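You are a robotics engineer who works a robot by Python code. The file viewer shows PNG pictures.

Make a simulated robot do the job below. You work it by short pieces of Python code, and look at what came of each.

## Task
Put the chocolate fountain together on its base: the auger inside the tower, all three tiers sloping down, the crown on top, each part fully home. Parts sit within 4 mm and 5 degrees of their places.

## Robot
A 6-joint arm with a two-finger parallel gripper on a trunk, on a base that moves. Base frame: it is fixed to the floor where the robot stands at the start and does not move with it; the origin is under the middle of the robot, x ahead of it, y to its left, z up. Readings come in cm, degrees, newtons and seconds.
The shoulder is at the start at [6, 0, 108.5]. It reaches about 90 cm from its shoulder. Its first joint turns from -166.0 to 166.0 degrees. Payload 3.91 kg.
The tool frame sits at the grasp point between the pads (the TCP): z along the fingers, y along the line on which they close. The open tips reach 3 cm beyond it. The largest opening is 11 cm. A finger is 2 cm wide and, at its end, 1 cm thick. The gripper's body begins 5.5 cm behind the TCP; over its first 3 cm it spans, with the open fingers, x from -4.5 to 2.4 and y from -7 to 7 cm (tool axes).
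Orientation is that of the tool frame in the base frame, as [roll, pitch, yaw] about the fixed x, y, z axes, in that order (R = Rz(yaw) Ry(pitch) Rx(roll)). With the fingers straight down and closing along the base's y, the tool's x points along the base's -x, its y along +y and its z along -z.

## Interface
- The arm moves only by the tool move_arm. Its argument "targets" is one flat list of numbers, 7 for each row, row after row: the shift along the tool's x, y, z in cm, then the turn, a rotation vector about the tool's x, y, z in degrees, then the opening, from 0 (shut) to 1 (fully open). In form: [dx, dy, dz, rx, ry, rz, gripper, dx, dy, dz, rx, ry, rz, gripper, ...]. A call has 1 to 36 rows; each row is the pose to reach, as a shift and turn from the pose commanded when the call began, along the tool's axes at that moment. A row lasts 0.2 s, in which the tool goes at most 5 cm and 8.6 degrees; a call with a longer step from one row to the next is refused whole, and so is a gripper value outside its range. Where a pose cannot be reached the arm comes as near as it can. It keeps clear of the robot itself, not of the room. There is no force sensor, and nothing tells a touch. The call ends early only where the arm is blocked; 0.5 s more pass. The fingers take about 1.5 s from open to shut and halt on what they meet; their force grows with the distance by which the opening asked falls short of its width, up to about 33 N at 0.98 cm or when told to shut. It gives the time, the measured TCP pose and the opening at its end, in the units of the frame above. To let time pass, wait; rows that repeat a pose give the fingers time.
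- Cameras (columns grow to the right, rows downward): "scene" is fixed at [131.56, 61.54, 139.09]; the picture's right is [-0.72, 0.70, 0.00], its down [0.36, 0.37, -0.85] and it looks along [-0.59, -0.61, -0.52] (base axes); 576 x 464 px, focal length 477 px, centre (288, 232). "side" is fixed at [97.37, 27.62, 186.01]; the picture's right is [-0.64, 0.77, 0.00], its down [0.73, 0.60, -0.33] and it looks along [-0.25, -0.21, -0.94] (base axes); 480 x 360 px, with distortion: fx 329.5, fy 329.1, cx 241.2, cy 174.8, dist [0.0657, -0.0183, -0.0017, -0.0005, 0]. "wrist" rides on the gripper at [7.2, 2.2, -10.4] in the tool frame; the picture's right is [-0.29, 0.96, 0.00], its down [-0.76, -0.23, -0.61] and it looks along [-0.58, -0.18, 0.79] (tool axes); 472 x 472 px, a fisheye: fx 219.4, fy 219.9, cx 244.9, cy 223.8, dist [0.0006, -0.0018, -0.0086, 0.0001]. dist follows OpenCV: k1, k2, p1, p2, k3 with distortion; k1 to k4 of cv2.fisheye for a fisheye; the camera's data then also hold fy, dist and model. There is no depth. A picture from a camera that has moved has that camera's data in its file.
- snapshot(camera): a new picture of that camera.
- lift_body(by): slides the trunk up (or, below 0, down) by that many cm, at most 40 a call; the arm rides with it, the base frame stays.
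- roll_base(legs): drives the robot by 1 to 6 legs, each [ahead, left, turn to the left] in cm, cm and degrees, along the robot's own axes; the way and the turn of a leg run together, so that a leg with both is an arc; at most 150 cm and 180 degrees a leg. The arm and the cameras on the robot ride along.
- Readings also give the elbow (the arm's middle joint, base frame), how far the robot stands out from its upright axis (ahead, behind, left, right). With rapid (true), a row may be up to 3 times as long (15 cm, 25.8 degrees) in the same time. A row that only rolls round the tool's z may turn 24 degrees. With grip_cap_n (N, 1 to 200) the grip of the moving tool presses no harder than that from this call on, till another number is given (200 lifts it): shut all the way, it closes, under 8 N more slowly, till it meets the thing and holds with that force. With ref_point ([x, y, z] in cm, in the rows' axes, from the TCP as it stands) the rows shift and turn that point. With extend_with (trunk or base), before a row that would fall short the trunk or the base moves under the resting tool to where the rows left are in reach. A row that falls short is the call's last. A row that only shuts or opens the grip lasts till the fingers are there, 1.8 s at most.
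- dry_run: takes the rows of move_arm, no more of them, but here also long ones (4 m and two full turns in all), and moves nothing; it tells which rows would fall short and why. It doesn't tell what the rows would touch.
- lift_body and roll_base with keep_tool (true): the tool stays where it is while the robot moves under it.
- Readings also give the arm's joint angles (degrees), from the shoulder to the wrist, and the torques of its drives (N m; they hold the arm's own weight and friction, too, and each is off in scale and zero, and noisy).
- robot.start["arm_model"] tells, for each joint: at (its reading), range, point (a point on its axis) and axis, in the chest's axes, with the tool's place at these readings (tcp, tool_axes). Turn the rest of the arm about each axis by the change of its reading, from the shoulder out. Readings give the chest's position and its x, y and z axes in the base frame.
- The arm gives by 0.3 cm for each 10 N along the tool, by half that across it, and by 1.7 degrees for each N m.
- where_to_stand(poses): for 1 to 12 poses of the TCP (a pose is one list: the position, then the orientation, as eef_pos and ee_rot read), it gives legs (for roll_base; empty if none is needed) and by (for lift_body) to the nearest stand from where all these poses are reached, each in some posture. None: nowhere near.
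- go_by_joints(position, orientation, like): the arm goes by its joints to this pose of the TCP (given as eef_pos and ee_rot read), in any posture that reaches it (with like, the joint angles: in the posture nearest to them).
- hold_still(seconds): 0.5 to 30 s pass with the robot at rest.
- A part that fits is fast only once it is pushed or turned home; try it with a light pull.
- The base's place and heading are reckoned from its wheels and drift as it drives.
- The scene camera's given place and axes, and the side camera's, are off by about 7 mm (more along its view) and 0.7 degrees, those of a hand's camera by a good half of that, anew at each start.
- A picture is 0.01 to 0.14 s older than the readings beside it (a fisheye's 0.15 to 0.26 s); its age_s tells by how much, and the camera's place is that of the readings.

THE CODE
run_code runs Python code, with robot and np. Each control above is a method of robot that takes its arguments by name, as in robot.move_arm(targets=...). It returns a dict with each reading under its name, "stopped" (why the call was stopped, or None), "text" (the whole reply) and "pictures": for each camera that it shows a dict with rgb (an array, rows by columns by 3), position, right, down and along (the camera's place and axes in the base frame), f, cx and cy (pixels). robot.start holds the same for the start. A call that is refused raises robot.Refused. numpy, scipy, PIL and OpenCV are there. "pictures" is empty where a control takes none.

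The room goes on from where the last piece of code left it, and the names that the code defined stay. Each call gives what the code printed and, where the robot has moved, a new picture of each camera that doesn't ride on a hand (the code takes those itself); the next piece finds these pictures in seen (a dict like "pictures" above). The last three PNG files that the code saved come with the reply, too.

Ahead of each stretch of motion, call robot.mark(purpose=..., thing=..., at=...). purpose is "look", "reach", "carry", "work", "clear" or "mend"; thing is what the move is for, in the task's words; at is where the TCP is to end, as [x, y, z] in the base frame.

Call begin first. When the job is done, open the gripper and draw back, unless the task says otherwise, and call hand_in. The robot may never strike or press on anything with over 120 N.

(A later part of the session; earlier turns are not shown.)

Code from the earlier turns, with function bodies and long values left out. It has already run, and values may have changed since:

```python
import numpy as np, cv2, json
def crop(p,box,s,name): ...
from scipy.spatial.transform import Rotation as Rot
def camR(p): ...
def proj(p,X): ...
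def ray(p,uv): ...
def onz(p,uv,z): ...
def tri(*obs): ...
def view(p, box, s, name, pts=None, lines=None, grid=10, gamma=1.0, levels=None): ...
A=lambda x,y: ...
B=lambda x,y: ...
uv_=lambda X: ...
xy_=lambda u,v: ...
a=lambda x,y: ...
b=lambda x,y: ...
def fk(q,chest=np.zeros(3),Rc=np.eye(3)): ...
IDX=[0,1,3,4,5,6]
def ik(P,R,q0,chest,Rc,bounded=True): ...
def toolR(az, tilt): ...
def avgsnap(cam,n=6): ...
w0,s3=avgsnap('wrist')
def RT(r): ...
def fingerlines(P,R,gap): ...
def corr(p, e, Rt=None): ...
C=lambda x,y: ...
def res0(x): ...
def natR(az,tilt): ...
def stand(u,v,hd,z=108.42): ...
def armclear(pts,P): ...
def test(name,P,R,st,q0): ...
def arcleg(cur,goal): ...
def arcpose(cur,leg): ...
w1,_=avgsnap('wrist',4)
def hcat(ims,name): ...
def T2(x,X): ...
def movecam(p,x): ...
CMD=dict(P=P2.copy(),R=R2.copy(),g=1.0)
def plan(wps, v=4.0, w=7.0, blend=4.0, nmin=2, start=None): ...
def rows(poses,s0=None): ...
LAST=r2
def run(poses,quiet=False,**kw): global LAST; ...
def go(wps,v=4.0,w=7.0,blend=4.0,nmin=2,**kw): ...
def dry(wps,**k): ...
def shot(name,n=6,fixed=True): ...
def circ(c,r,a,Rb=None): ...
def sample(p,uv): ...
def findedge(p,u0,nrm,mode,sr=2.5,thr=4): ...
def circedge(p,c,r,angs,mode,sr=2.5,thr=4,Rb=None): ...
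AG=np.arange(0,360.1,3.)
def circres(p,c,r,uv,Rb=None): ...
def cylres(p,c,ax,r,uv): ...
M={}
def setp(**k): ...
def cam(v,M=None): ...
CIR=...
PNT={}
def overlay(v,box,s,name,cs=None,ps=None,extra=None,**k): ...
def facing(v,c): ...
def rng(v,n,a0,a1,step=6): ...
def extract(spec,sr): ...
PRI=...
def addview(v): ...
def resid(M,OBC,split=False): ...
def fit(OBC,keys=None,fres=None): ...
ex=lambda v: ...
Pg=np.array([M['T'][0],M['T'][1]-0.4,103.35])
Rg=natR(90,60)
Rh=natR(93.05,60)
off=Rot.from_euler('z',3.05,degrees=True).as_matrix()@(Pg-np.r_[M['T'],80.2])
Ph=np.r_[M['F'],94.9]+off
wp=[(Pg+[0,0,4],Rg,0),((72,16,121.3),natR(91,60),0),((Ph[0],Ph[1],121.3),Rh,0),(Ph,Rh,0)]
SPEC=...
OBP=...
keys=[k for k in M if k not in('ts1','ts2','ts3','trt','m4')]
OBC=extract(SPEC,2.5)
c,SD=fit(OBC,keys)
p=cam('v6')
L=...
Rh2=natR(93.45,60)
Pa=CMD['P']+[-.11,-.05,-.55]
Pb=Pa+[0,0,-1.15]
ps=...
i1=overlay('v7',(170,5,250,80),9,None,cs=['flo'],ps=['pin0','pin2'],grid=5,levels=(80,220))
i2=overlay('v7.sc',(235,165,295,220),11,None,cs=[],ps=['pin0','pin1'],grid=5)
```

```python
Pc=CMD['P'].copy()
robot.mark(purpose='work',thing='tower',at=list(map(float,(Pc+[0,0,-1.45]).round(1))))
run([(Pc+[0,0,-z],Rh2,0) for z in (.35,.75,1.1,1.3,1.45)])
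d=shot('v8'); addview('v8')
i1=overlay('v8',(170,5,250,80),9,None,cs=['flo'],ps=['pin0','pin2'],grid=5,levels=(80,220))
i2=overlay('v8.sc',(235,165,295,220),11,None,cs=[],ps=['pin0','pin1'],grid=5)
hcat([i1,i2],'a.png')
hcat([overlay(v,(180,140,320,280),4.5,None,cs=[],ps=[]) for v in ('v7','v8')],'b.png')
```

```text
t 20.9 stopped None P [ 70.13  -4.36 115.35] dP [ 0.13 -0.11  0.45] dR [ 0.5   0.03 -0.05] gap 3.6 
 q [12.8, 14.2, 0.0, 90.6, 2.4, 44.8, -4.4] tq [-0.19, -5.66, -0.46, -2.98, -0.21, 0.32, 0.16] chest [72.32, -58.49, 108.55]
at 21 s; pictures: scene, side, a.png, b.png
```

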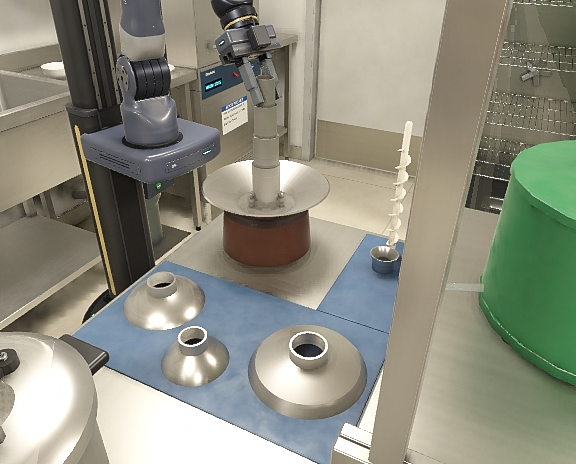

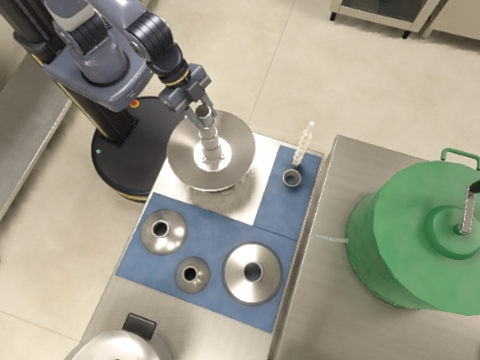

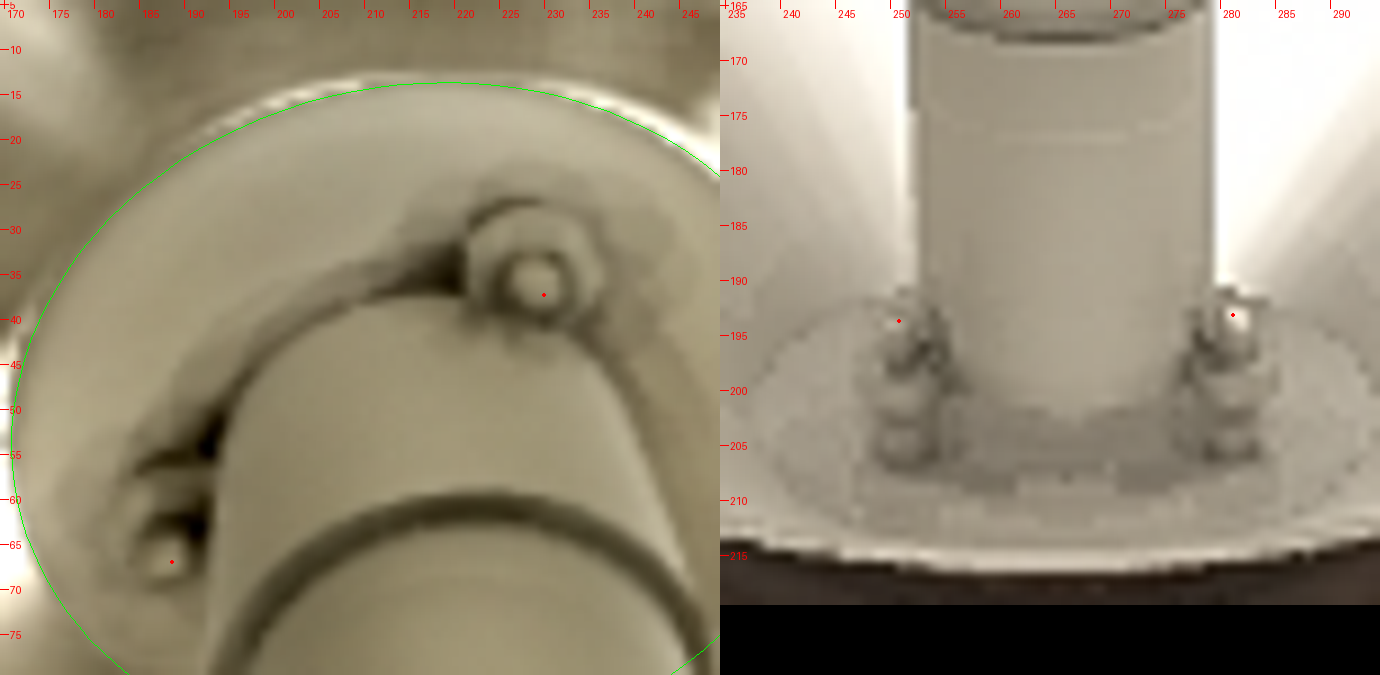

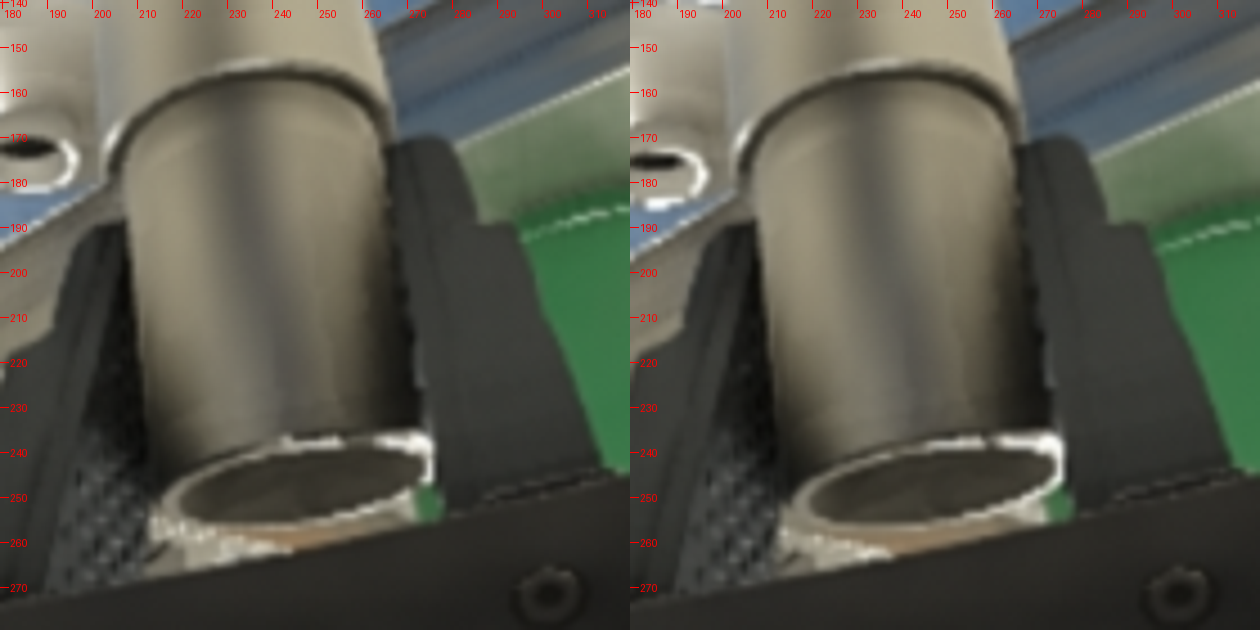

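```python
p=cam('v4')
Bc=onz(p,[(356.0,32.0),(365.2,28.4)],M['zm'][0]); print(Bc.round(2),np.linalg.norm(Bc[1]-Bc[0]),np.degrees(np.arctan2(*(Bc[1]-Bc[0])[[1,0]])))
for z in (82,82.3,82.6):
    Tc=onz(p,[(365.3,38.7),(374.7,34.0)],z); print(z,Tc.round(2),np.degrees(np.arctan2(*(Tc[1]-Tc[0])[[1,0]])))
p=cam('v3')
for z in (92.8,93.1,93.4):
    Dc=onz(p,[(222.3,113.2),(230.5,108.0),(237.5,112.7),(229.5,118.2)],z); c=Dc.mean(0); print(z,c.round(2),np.linalg.norm(Dc-c,axis=1).round(2),(np.degrees(np.arctan2(Dc[:,1]-c[1],Dc[:,0]-c[0]))%90).round(1))
overlay('v6',(295,75,385,210),8,'a.png',cs=['crown'],ps=['aug'],grid=10)
i1=view(w0,(280,168,312,200),18,None,grid=5); i2=view(w1,(288,215,320,247),18,None,grid=5); hcat([i1,i2],'b.png')
overlay('v5',(340,0,472,140),8,'c.png',cs=['crown'],ps=['aug'],grid=10)
```

```text
[[52.58 15.63 80.22]
 [50.99 14.93 80.22]] 1.7328174886931162 -156.26428579075048
82 [[52.1  16.01 82.  ]
 [50.51 15.12 82.  ]] -150.7332020543481
82.3 [[52.29 15.88 82.3 ]
 [50.72 15.   82.3 ]] -150.73320205434808
82.6 [[52.49 15.75 82.6 ]
 [50.93 14.88 82.6 ]] -150.73320205434814
92.8 [70.12 -3.57 92.8 ] [0.75 0.63 0.74 0.67] [68.1 67.6 70.9 68.4]
93.1 [70.08 -3.8  93.1 ] [0.74 0.62 0.73 0.66] [68.1 67.6 70.9 68.4]
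93.4 [70.04 -4.03 93.4 ] [0.73 0.61 0.72 0.65] [68.1 67.6 70.9 68.4]
at 21 s; pictures: a.png, b.png, c.png
```

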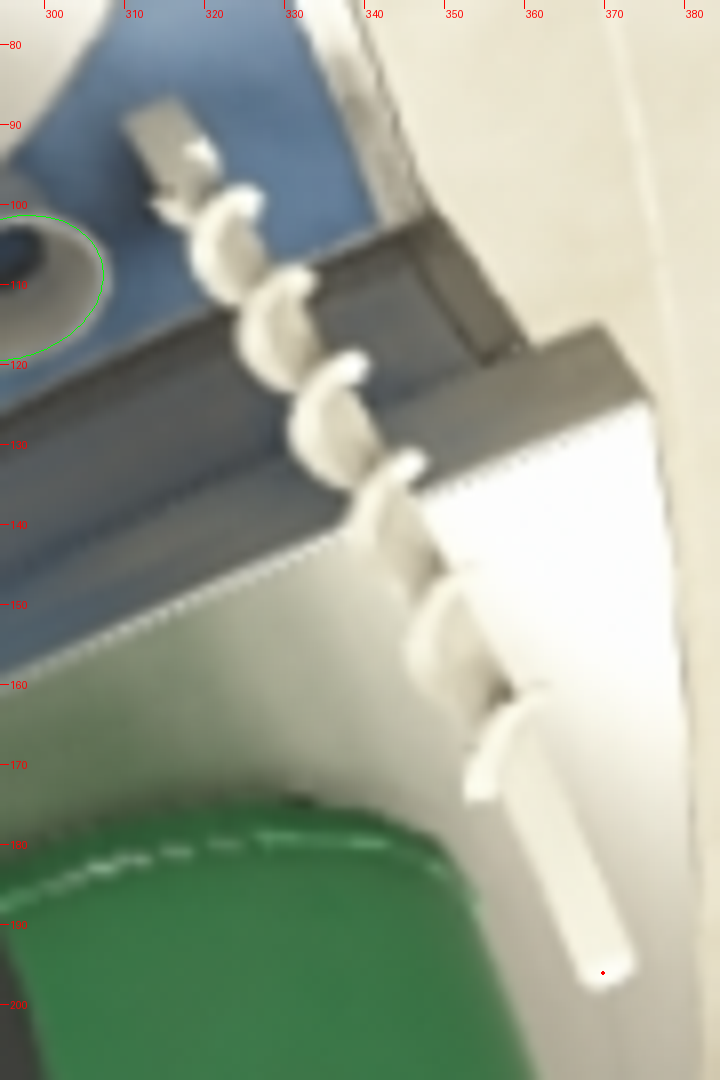

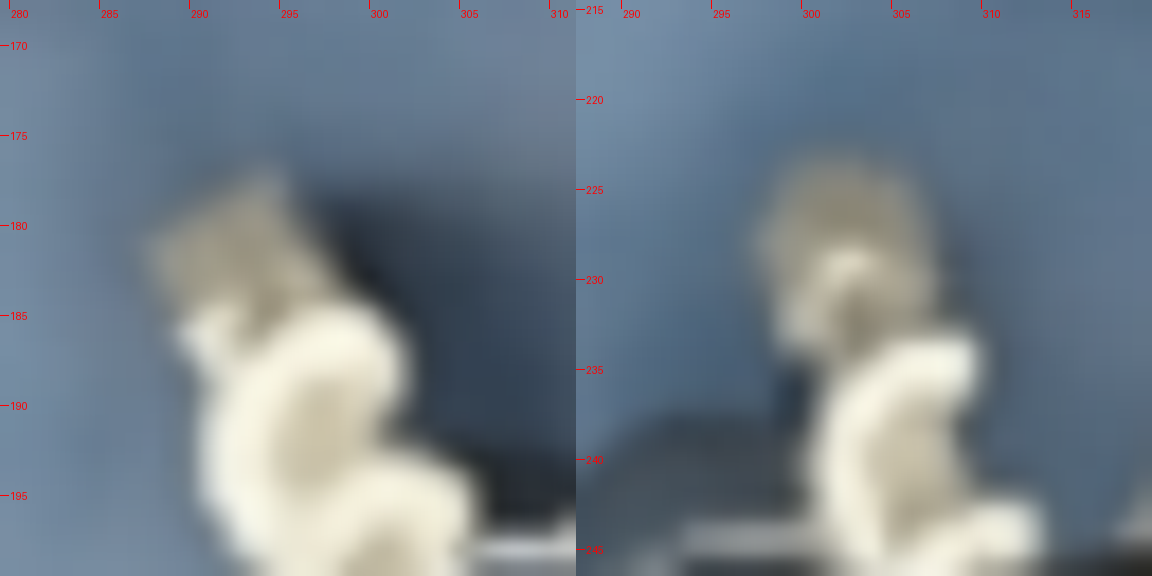

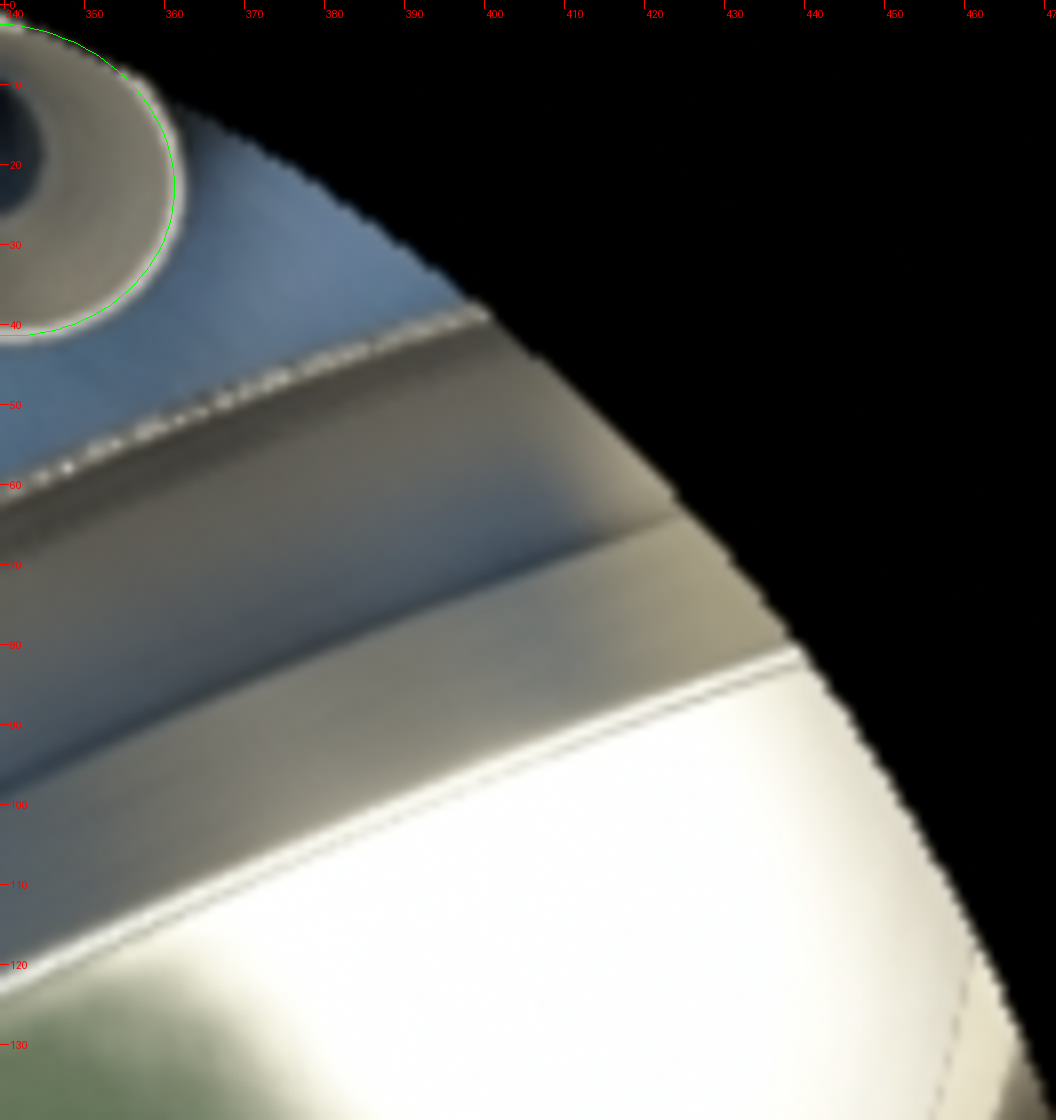

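```python
def boxpts(x,y,z,st=1.0):
    g=[np.linspace(a_,b_,max(2,int(np.ceil((b_-a_)/st))+1)) for a_,b_ in (x,y,z)]
    return np.stack(np.meshgrid(*g),-1).reshape(-1,3)
BODY=np.vstack([boxpts((-2.4,2.4),(-7,7),(-10.5,-5.5)),boxpts((-4.5,-2.4),(-2,2),(-10,-5.5))])
CAMB=boxpts((4.5,9.5),(-.3,4.7),(-13.5,-9))
def fingpts(gap): return np.vstack([boxpts((-1,1),(gap/2,gap/2+1.3),(-5.5,3),.5),boxpts((-1,1),(-gap/2-1.3,-gap/2),(-5.5,3),.5)])
def cone(z0,r0,z1,r1,n=6): return [(z0+(z1-z0)*i/n,z0+(z1-z0)*(i+1)/n,r0+(r1-r0)*(i+.5)/n) for i in range(n)]
DZT=12.06
OBS={'basin':(M['F'],[(80,91,9.2),(91,95.1,13.3)]),'tower':(M['F'],[(92,87.8+DZT,2.85),(87.8+DZT,93.8+DZT,2.5),(93.8+DZT,99.7+DZT,2.15),(99.7+DZT,116.95,1.85)]),
 'auger':(M['aug'][:2],[(80,104,1.5),(104,109.8,.78)]),'crown':(M['crown'][:2],[(80,83.9,2.9)]),
 'big':(M['big'][:2],[(80,81.5,9.5)]+cone(81.5,8.5,83.7,3)+[(83.7,85.6,3)]),'mid':(M['mid'][:2],cone(80.2,7.6,83.7,3.5)+[(83.7,85.6,2.6)]),'small':(M['small'][:2],cone(80.2,5.6,83.7,2.6)+[(83.7,85.6,2.3)]),
 'pot':(np.array([129.,17.]),[(80,108,17)]),'table':(np.array([90.,12.]),[(70,80.2,45)]),'spinner':(np.array([58.,57.]),[(89,135,21)])}
def dobs(X,o):
    rr=np.linalg.norm(X[:,:2]-o[0],axis=1); best=np.full(len(X),1e9)
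    for z0,z1,r_ in o[1]:
        dr=rr-r_; dz=np.maximum(z0-X[:,2],X[:,2]-z1)
        best=np.minimum(best,np.where((dr<0)&(dz<0),np.maximum(dr,dz),np.hypot(np.maximum(dr,0),np.maximum(dz,0))))
    return best
def check(poses,q=None,held=None,mingap=0,lim=4,show=False):
    q=np.array(q if q is not None else LAST['joint angles'],float); ch=(np.array(LAST['chest position']),np.array(LAST['chest axes']).T); res={}; Q=[]; emax=0
    for i,(P,R,g) in enumerate(poses):
        q,e=ik(P,R,q,*ch); Q.append(q.copy()); emax=max(emax,e); pts=fk(q,*ch)[2]
        seg=lambda A_,B_:A_+(B_-A_)*np.linspace(0,1,12)[:,None]
        parts={'fing':(P+fingpts(max(g*11,mingap))@R.T,0),'body':(P+BODY@R.T,0),'cam':(P+CAMB@R.T,0),'wrist':(seg(P-R[:,2]*14,P-R[:,2]*20.5),4.6),'arm':(np.vstack([seg(pts[1],pts[3]),seg(pts[3],pts[4]),seg(pts[4],pts[5])]),4.8)}
        if held is not None: parts['held']=(P+held@R.T,0)
        for pn,(X,rad) in parts.items():
            for on,o in OBS.items():
                d_=dobs(X,o).min()-rad
                if d_<res.get((pn,on),(lim,0))[0]: res[(pn,on)]=(round(float(d_),2),i)
    Q=np.array(Q); print(len(poses),'rows, ik err',round(emax,2),'max dq',np.abs(np.diff(Q,axis=0)).max().round(1) if len(Q)>1 else 0,'end q',Q[-1][IDX].round(0),res)
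    if show: print(Q[:,IDX].round(0))
    return Q
Pc=CMD['P'].copy(); Ra=natR(100,55); AZ=np.array([np.cos(np.radians(100)),np.sin(np.radians(100)),0])
Ppre=np.r_[M['aug'][:2],109.6]-AZ*6.5
ps=[(Pc+[0,0,.45],Rh2,0),(Pc+[0,0,.45],Rh2,.55)]
ps+=plan([(Pc+[0,-1.5,7.5],Rh2,.55),((58.5,3,122),natR(97,57),.55),(Ppre,Ra,.55)],v=3.5,start=dict(P=ps[-1][0],R=Rh2,g=.55))
Q=check(ps[1:])
```

```text
14 rows, ik err 0.0 max dq 4.4 end q [-5. 41. 64. -7. 40. 12.] {('fing', 'tower'): (0.92, 0), ('body', 'tower'): (3.42, 0)}
at 21 s; pictures: none, as the robot has not moved
```

```python
robot.mark(purpose='clear',thing='tower',at=list(map(float,(Pc+[0,0,.45]).round(1))))
run(ps[:2])
robot.mark(purpose='reach',thing='auger',at=list(map(float,Ppre.round(1))))
run(ps[2:])
d=shot('v9'); addview('v9')
overlay('v9',(0,0,472,300),2.7,'a.png',cs=['crown','big','rim'],ps=['aug','m3','m4','m2'])
p=cam('v9.sc'); L=[proj(p,circ((*M['F'],116.92),1.72,AG)),proj(p,circ((*M['F'],87.78+DZT),2.54,AG))]
view(p,(225,60,305,220),7,'b.png',lines=L)
```

```text
t 21.9 stopped None P [ 70.11  -4.45 115.25] dP [ 0.11 -0.2  -0.1 ] dR [0.07 0.44 0.1 ] gap 5.99 
 q [12.9, 14.3, 0.0, 90.6, 2.8, 45.0, -4.7] tq [-0.27, -11.37, -0.54, -7.88, 0.17, -0.43, -0.04] chest [72.32, -58.45, 108.53]
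t 25.7 stopped None P [ 52.76   9.52 109.68] dP [ 0.06 -0.2   0.08] dR [0.2  0.03 0.  ] gap 5.99 
 q [-4.6, 40.1, 0.0, 65.3, -7.0, 39.9, 11.7] tq [-0.23, -19.52, -0.56, -7.17, 0.07, -0.61, -0.03] chest [72.35, -58.26, 108.34]
at 26 s; pictures: scene, side, a.png, b.png
```

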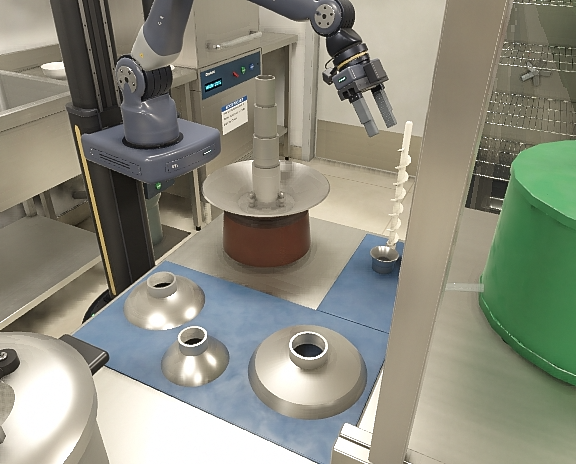

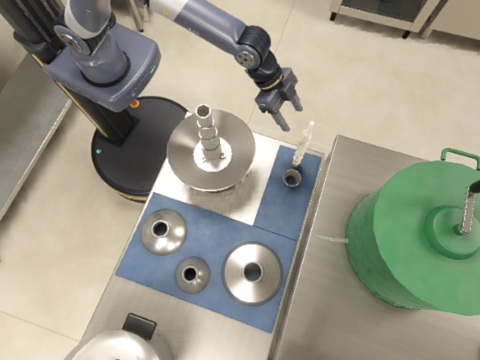

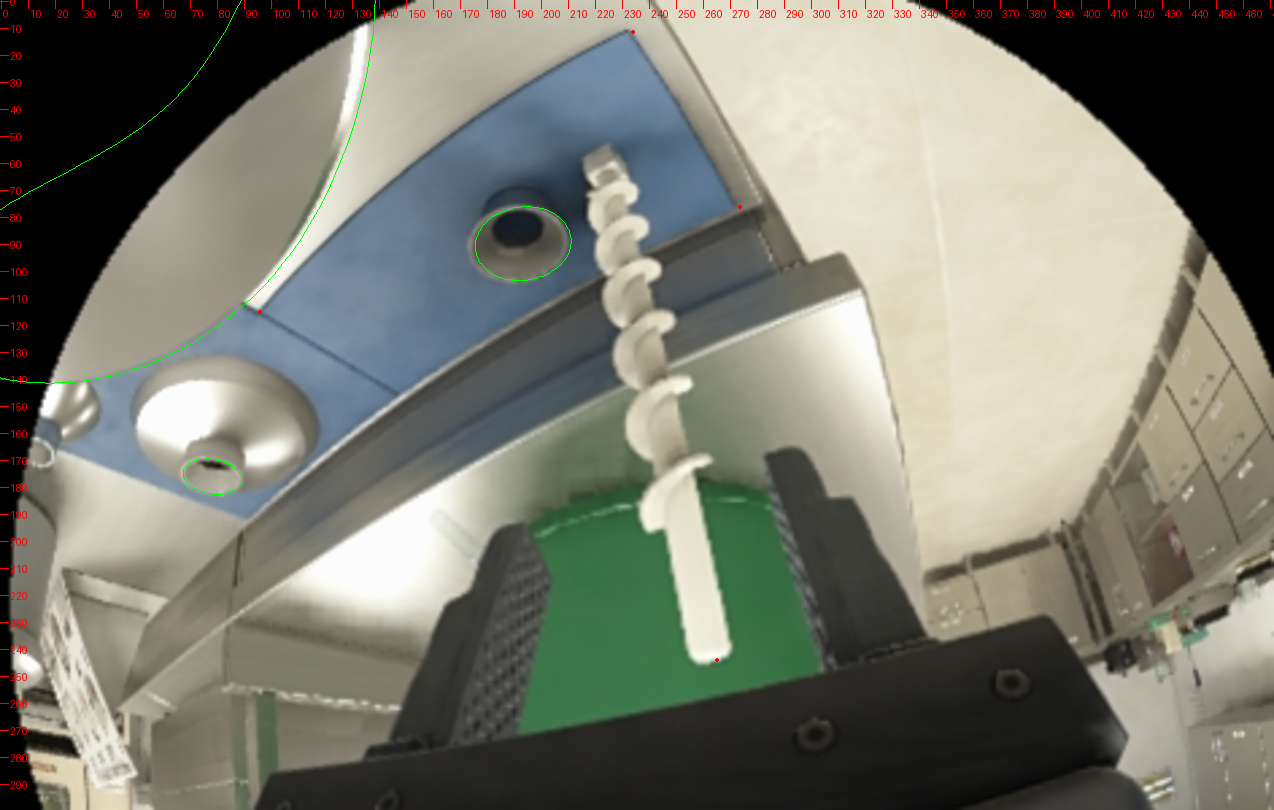

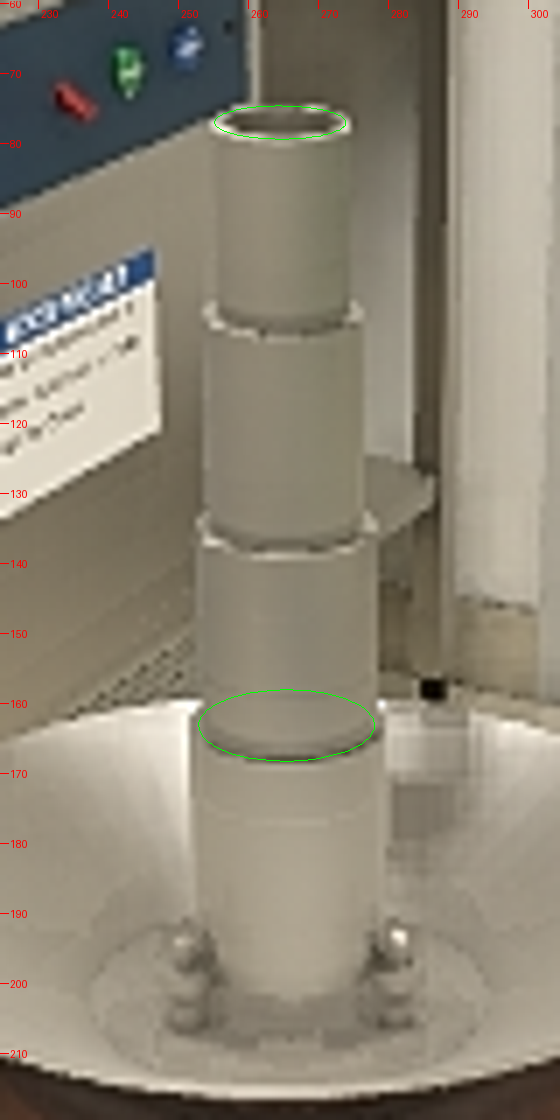

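```python
p=cam('v9')
i1=view(p,(205,45,245,90),16,None,grid=5); i2=view(p,(235,180,285,255),10,None,grid=5); hcat([i1,i2],'a.png')
i1=view(p,(220,0,245,25),16,None,grid=5); i2=view(p,(262,64,287,89),16,None,grid=5); i3=view(p,(84,102,109,127),16,None,grid=5); hcat([i1,i2,i3],'b.png')
```

```text
at 26 s; pictures: a.png, b.png
```

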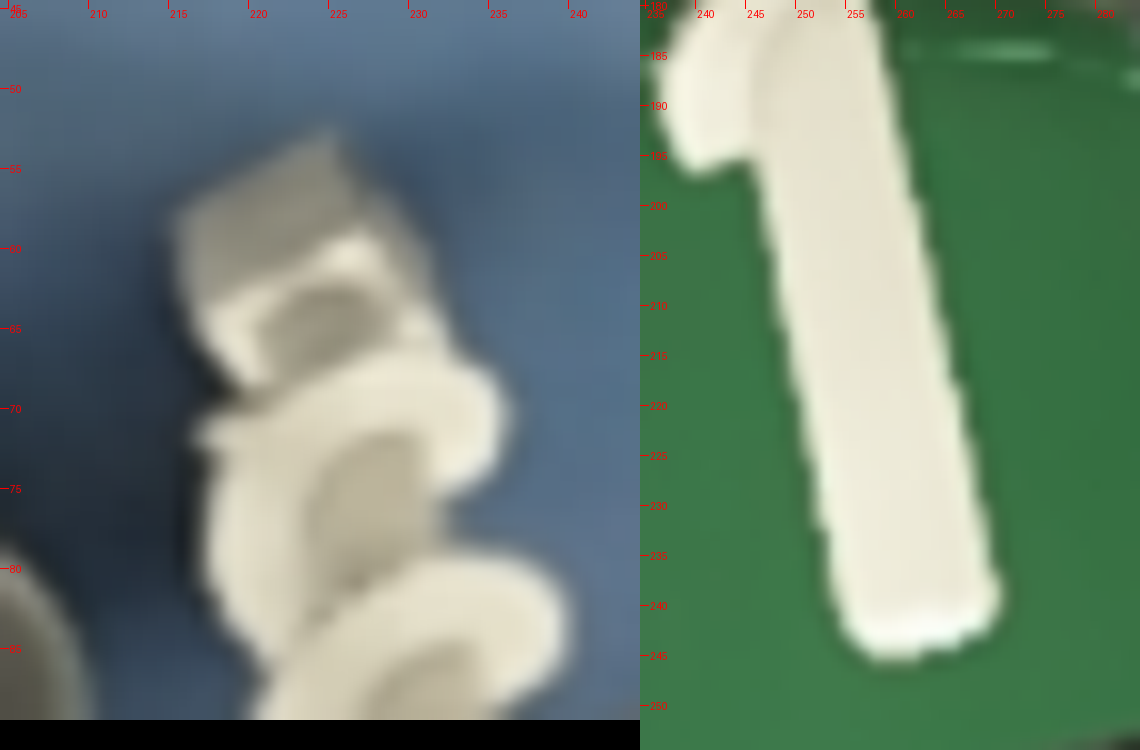

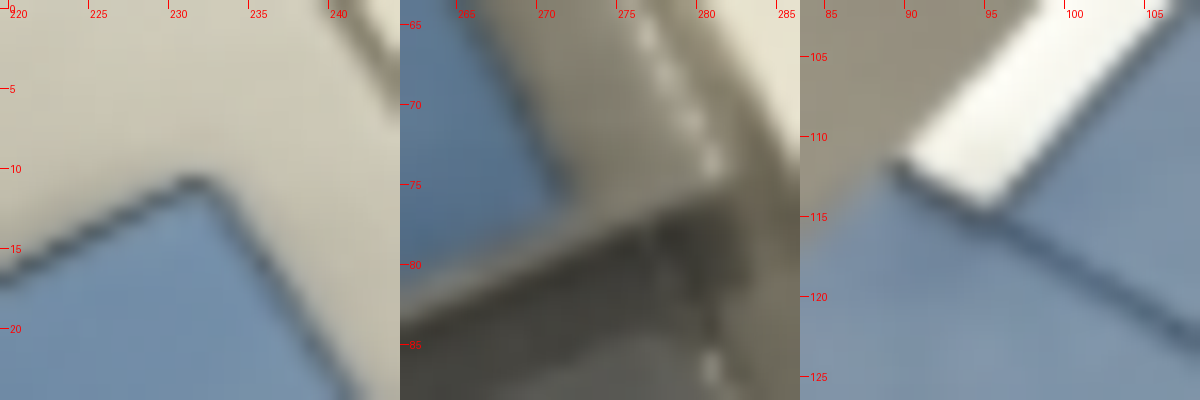

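```python
def cyledge(p,c,ax,r,ts,sr=4,mode='edge',sides=(-1,1),thr=4):
    c=np.array(c,float); o=np.array(p['position']); w=c-o; w-=ax*(w@ax); D=np.linalg.norm(w); e=w/D; n=np.cross(ax,e); out=[]
    for s_ in sides:
        off=r*(s_*n*np.sqrt(1-(r/D)**2)-e*r/D); X=c+off+np.outer(ts,ax); u=proj(p,X); tg=proj(p,X+.05*ax)-u
        nr=np.stack([tg[:,1],-tg[:,0]],1); nr/=np.linalg.norm(nr,axis=1)[:,None]; nr*=np.sign((nr*(proj(p,X+off*.05)-u)).sum(1))[:,None]
        out.append(findedge(p,u,nr,mode,sr,thr))
    return np.vstack(out)
ZV=np.array([0,0,1.])
setp(sock=(1.75,25,82.5),ar=0.68,T2=(*M['F'],116.92))
for k in range(4):
    PNT['sb%d'%k]=(lambda k:lambda M:circ((*M['aug'][:2],M['zm'][0]),M['sock'][0]/2**.5,M['sock'][1]+45+90*k)[0])(k)
    PNT['st%d'%k]=(lambda k:lambda M:circ((*M['aug'][:2],M['sock'][2]),M['sock'][0]/2**.5,M['sock'][1]+45+90*k)[0])(k)
CIR['T2']=lambda M:(M['T2'],M['ttop'][1])
OBP+=[('v4','sb3',(356.0,32.0),.5),('v4','sb2',(365.2,28.4),.5),('v4','st3',(365.3,38.7),.5),('v4','st2',(374.7,34.0),.5),
('v9','sb3',(215.0,57.8),.5),('v9','sb2',(225.0,52.2),.5),('v9','st3',(216.8,64.2),.5),('v9','st2',(227.3,58.6),.5),('v9','aug',(262.6,243.2),.8),('v6','aug',(370,196),.8),
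('v9','m3',(232.3,10.8),.6),('v9','m2',(95.3,115.3),.7)]
SPEC+=[('v9','big',(0,350,12),'ridge'),('v9','bigb',(-100,100,6),'blue'),('v9.sd','T2',(0,350,15),'ridge'),('v9.sc','T2',(0,350,15),'ridge'),('v6','mid',(0,350,12),'ridge'),('v6','small',(0,350,12),'ridge'),('v6','midb',(-100,100,8),'blue')]
OBY=[(v,'aug',cyledge(cam(v),(*M['aug'][:2],0),ZV,.68,np.arange(105.5,109.2,.4),sr)) for v,sr in (('v9',5),('sc',2),('v6',2))]
CYL={'aug':lambda M:((*M['aug'][:2],100),ZV,M['ar'][0])}
PRI['e_v9']=(np.zeros(6),[.07,.07,.07,.13,.13,.13])
def resid2(M,OBC,split=False):
    out=resid(M,OBC,True)
    for v,n,uv in OBY: out.append((v+':c'+n,cylres(cam(v,M),*CYL[n](M),uv)/(.4*max(1,np.sqrt(len(uv)/6)))))
    return out if split else np.concatenate([o for _,o in out])
keys=[k for k in M if k not in('ts1','ts2','ts3','trt','m4','e_v7','e_v8')]
OBC=extract(SPEC,2.5); c,SD=fit(OBC,keys,resid2); print(c)
for k in keys: print(k,M[k].round(2),SD[k].round(2))
print([(n,np.sqrt((o**2).mean()).round(1)) for n,o in resid2(M,OBC,True) if np.sqrt((o**2).mean())>1.2])
```

```text
140.0857362567241
esc [-0.12 -0.53 -0.1   0.1   0.1  -0.17] [0.24 0.27 0.18 0.09 0.08 0.13]
esd [ 0.2  -0.27 -0.15  0.15  0.14 -0.18] [0.22 0.25 0.24 0.12 0.11 0.14]
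ew [-0.2   0.2   0.45  0.01 -0.38  0.01] [0.1  0.05 0.09 0.1  0.13 0.12]
F [70.09 -3.75] [0.07 0.11]
rim [95.17 13.19] [0.1  0.05]
flo [91.12  5.97] [0.1  0.02]
pin [ 3.6  -7.61 93.91 92.1 ] [2.0e-02 5.4e-01 1.1e-01 5.0e+01]
T [72.45 21.99] [0.07 0.13]
ttop [104.86   1.71] [0.09 0.02]
lug [  3.6  -10.83  81.03] [50.    0.54  0.13]
big [88.08 28.53 85.66  2.76] [0.1  0.15 0.12 0.02]
mid [97.24 -0.61 85.67  2.41] [0.1  0.13 0.12 0.02]
small [100.58  15.38  85.7    2.07] [0.11 0.14 0.12 0.01]
crown [57.37 18.77 83.96  2.78] [0.09 0.12 0.12 0.02]
zm [80.34] [0.13]
bigb [80.42  9.41] [0.13 0.03]
midb [80.39  7.41] [0.13 0.03]
smallb [80.44  5.41] [0.13 0.03]
aug [ 51.57  16.08 109.77] [0.09 0.13 0.1 ]
fing [-0.02  0.07 -0.11] [0.05 0.07 0.14]
m1 [ 90.3  -12.74] [0.14 0.17]
m2 [77.08 19.18] [0.09 0.14]
m3 [49.3   7.63] [0.12 0.15]
m5 [115.75  -2.29] [0.21 0.2 ]
e_v2 [ 0.2   0.08 -0.03  0.1   0.02  0.  ] [0.13 0.11 0.07 0.14 0.11 0.11]
e_v3 [-0.06 -0.01 -0.03 -0.06  0.13  0.09] [0.06 0.06 0.06 0.12 0.1  0.11]
e_v4 [-0.01  0.06  0.02  0.26 -0.04 -0.05] [0.05 0.07 0.05 0.15 0.08 0.08]
e_v5 [ 0.05 -0.01 -0.06 -0.05 -0.03  0.01] [0.07 0.06 0.06 0.12 0.1  0.08]
e_v6 [-0.02 -0.05  0.1  -0.07  0.07 -0.06] [0.06 0.07 0.07 0.12 0.09 0.09]
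H [70.22 -3.69 95.74 -8.16] [0.07 0.11 0.1  0.54]
e_v9 [-0.17 -0.01  0.06  0.06 -0.03 -0.02] [0.09 0.06 0.07 0.11 0.09 0.09]
sock [ 1.78 24.98 82.8 ] [0.06 2.11 0.15]
ar [0.67] [0.01]
T2 [ 70.06  -3.76 116.86] [0.09 0.13 0.08]
[('v3:pin1', np.float64(1.2)), ('v2:rim', np.float64(1.6)), ('v2:rim', np.float64(1.3)), ('v6:rim', np.float64(1.4)), ('pe_v2', np.float64(1.3))]
at 26 s; pictures: none, as the robot has not moved
```

```python
Pg=np.r_[M['aug'][:2],109.4]+[.1,.1,0]-AZ*.8
OBS['auger']=(M['aug'][:2],[(80,104,1.5),(104,109.8,.68)])
ps=plan([(Pg,Ra,.33)],v=1.8); check(ps)
ps+=[(Pg,Ra,.33),(Pg,Ra,0.0)]
robot.mark(purpose='reach',thing='auger',at=list(map(float,Pg.round(1))))
run(ps,grip_cap_n=25)
d=shot('v10'); addview('v10')
overlay('v10',(150,0,330,280),4,'a.png',cs=['crown'],ps=['aug','m3','sb2','sb3','st2','st3'])
overlay('v10.sc',(360,80,440,280),5.5,'b.png',cs=['crown'],ps=['aug','sb0','sb1'])
```

```text
6 rows, ik err 0.0 max dq 4.1 end q [-4. 50. 48. -6. 47. 10.] {('fing', 'auger'): (1.02, 5)}
t 28.6 stopped None P [ 51.82  15.22 109.47] dP [ 0.01 -0.17  0.07] dR [-0.11  0.06  0.26] gap 1.15 
 q [-3.7, 49.6, 0.0, 49.3, -5.0, 46.4, 8.8] tq [0.02, -21.76, -0.52, -7.97, -0.03, -0.56, -0.07] chest [72.34, -58.23, 108.34]
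at 29 s; pictures: scene, side, a.png, b.png
```

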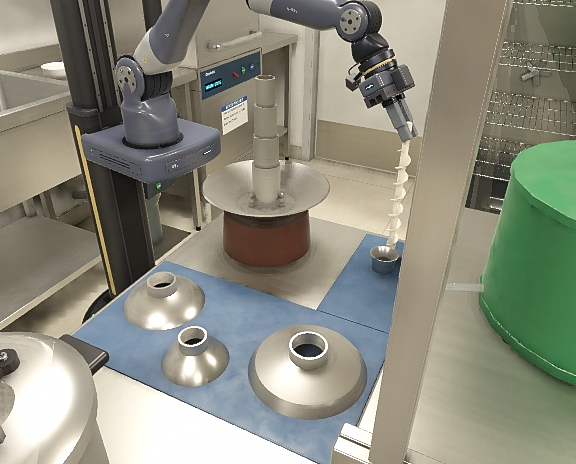

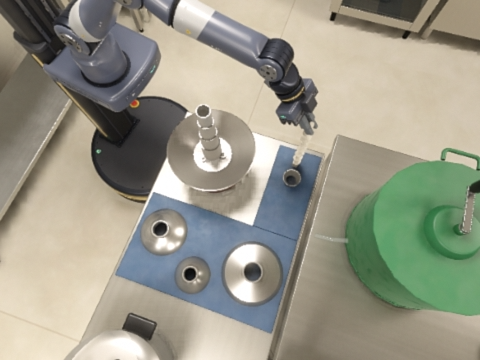

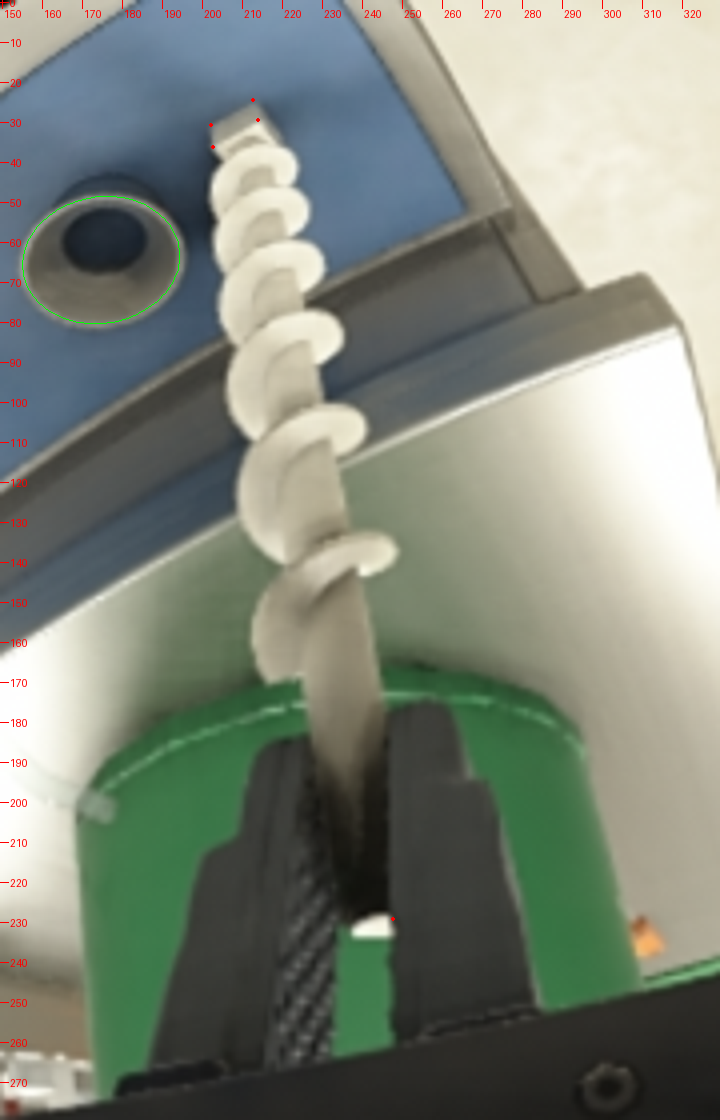

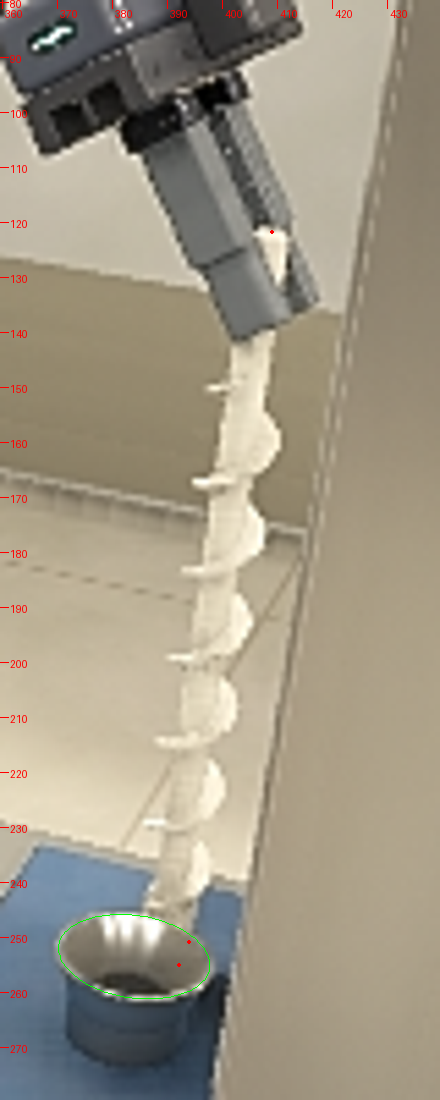

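```python
relA=np.r_[M['aug'][:2],M['zm'][0]]-Pg   # socket bottom relative to commanded TCP
Ra2=natR(99,55); Rz1=Ra2@Ra.T
Ph=np.r_[M['T2'][:2],118.1]-Rz1@relA; print(Ph)
heldA=(np.array([relA+[1.5*np.cos(a_),1.5*np.sin(a_),z] for z in np.arange(0,24,1.) for a_ in np.linspace(0,6.28,8)]))@Ra
OBS.pop('auger')
ps=plan([(Pg+[0,0,6],Ra,0),((55,5,133),Ra,0),((63,-4.3,148),Ra2,0),(Ph+[0,0,.6],Ra2,0)],v=3.6,blend=5)+[(Ph+[0,0,.2],Ra2,0),(Ph,Ra2,0)]
check(ps,held=heldA,mingap=1.2,show=True); print(robot.dry_run(targets=rows(ps))['text'])
```

```text
[ 70.28324965  -4.45553863 147.15541911]
19 rows, ik err 0.0 max dq 5.2 end q [15. 20. 28.  6. 98. -8.] {('held', 'crown'): (2.08, 0), ('held', 'table'): (1.03, 0), ('held', 'tower'): (1.15, 18)}
[[-4. 50. 47. -5. 48.  9.]
 [-4. 49. 45. -5. 52.  9.]
 [-4. 47. 42. -5. 56.  8.]
 [-4. 43. 43. -5. 59.  8.]
 [-4. 39. 44. -5. 62.  8.]
 [-4. 36. 44. -4. 65.  8.]
 [-4. 33. 44. -4. 68.  7.]
 [-4. 30. 43. -4. 72.  7.]
 [-3. 28. 41. -4. 76.  6.]
 [-2. 26. 39. -3. 80.  5.]
 [-1. 24. 37. -3. 84.  4.]
 [ 0. 23. 33. -2. 89.  3.]
 [ 2. 22. 29. -1. 94.  2.]
 [ 4. 22. 25.  0. 98. -0.]
 [ 9. 21. 25.  3. 99. -4.]
 [13. 21. 26.  5. 99. -7.]
 [15. 21. 26.  6. 99. -8.]
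 [15. 20. 27.  6. 98. -8.]
 [15. 20. 28.  6. 98. -8.]]
every row is in reach
at 29 s; pictures: scene, side
```

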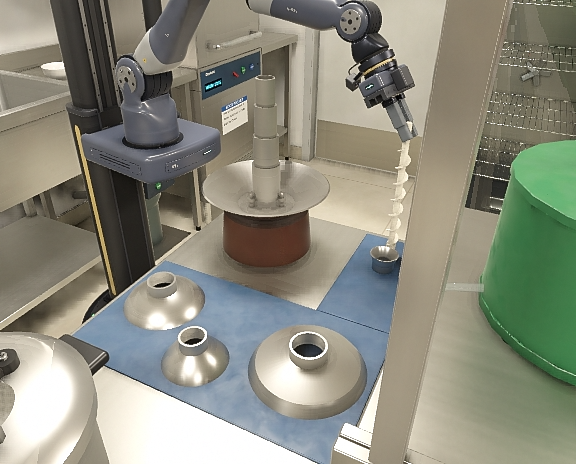

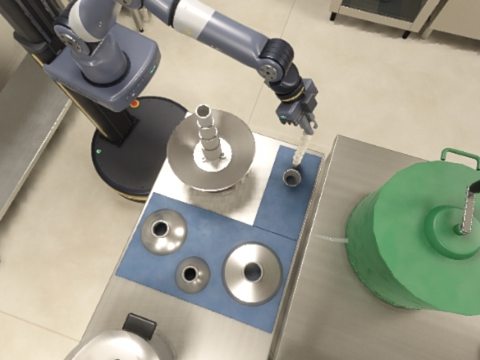

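```python
robot.mark(purpose='carry',thing='auger',at=list(map(float,Ph.round(1))))
run(ps)
d=shot('v11'); addview('v11')
overlay('v11',(170,0,260,90),12,'a.png',cs=['T2','flo'],ps=[],grid=5)
overlay('v11.sc',(235,0,300,100),11,'b.png',cs=['T2'],ps=[],grid=5)
overlay('v11.sd',(165,30,235,130),11,'c.png',cs=['T2'],ps=[],grid=5)
```

```text
t 33.2 stopped None P [ 70.3   -4.57 147.17] dP [ 0.02 -0.11  0.01] dR [ 0.33 -0.2  -0.07] gap 1.15 
 q [15.1, 18.9, 0.0, 29.6, 6.2, 96.6, -8.4] tq [-0.69, -11.81, -0.36, -6.9, 0.16, -0.74, 0.05] chest [72.39, -58.3, 108.34]
at 33 s; pictures: scene, side, a.png, b.png, c.png
```

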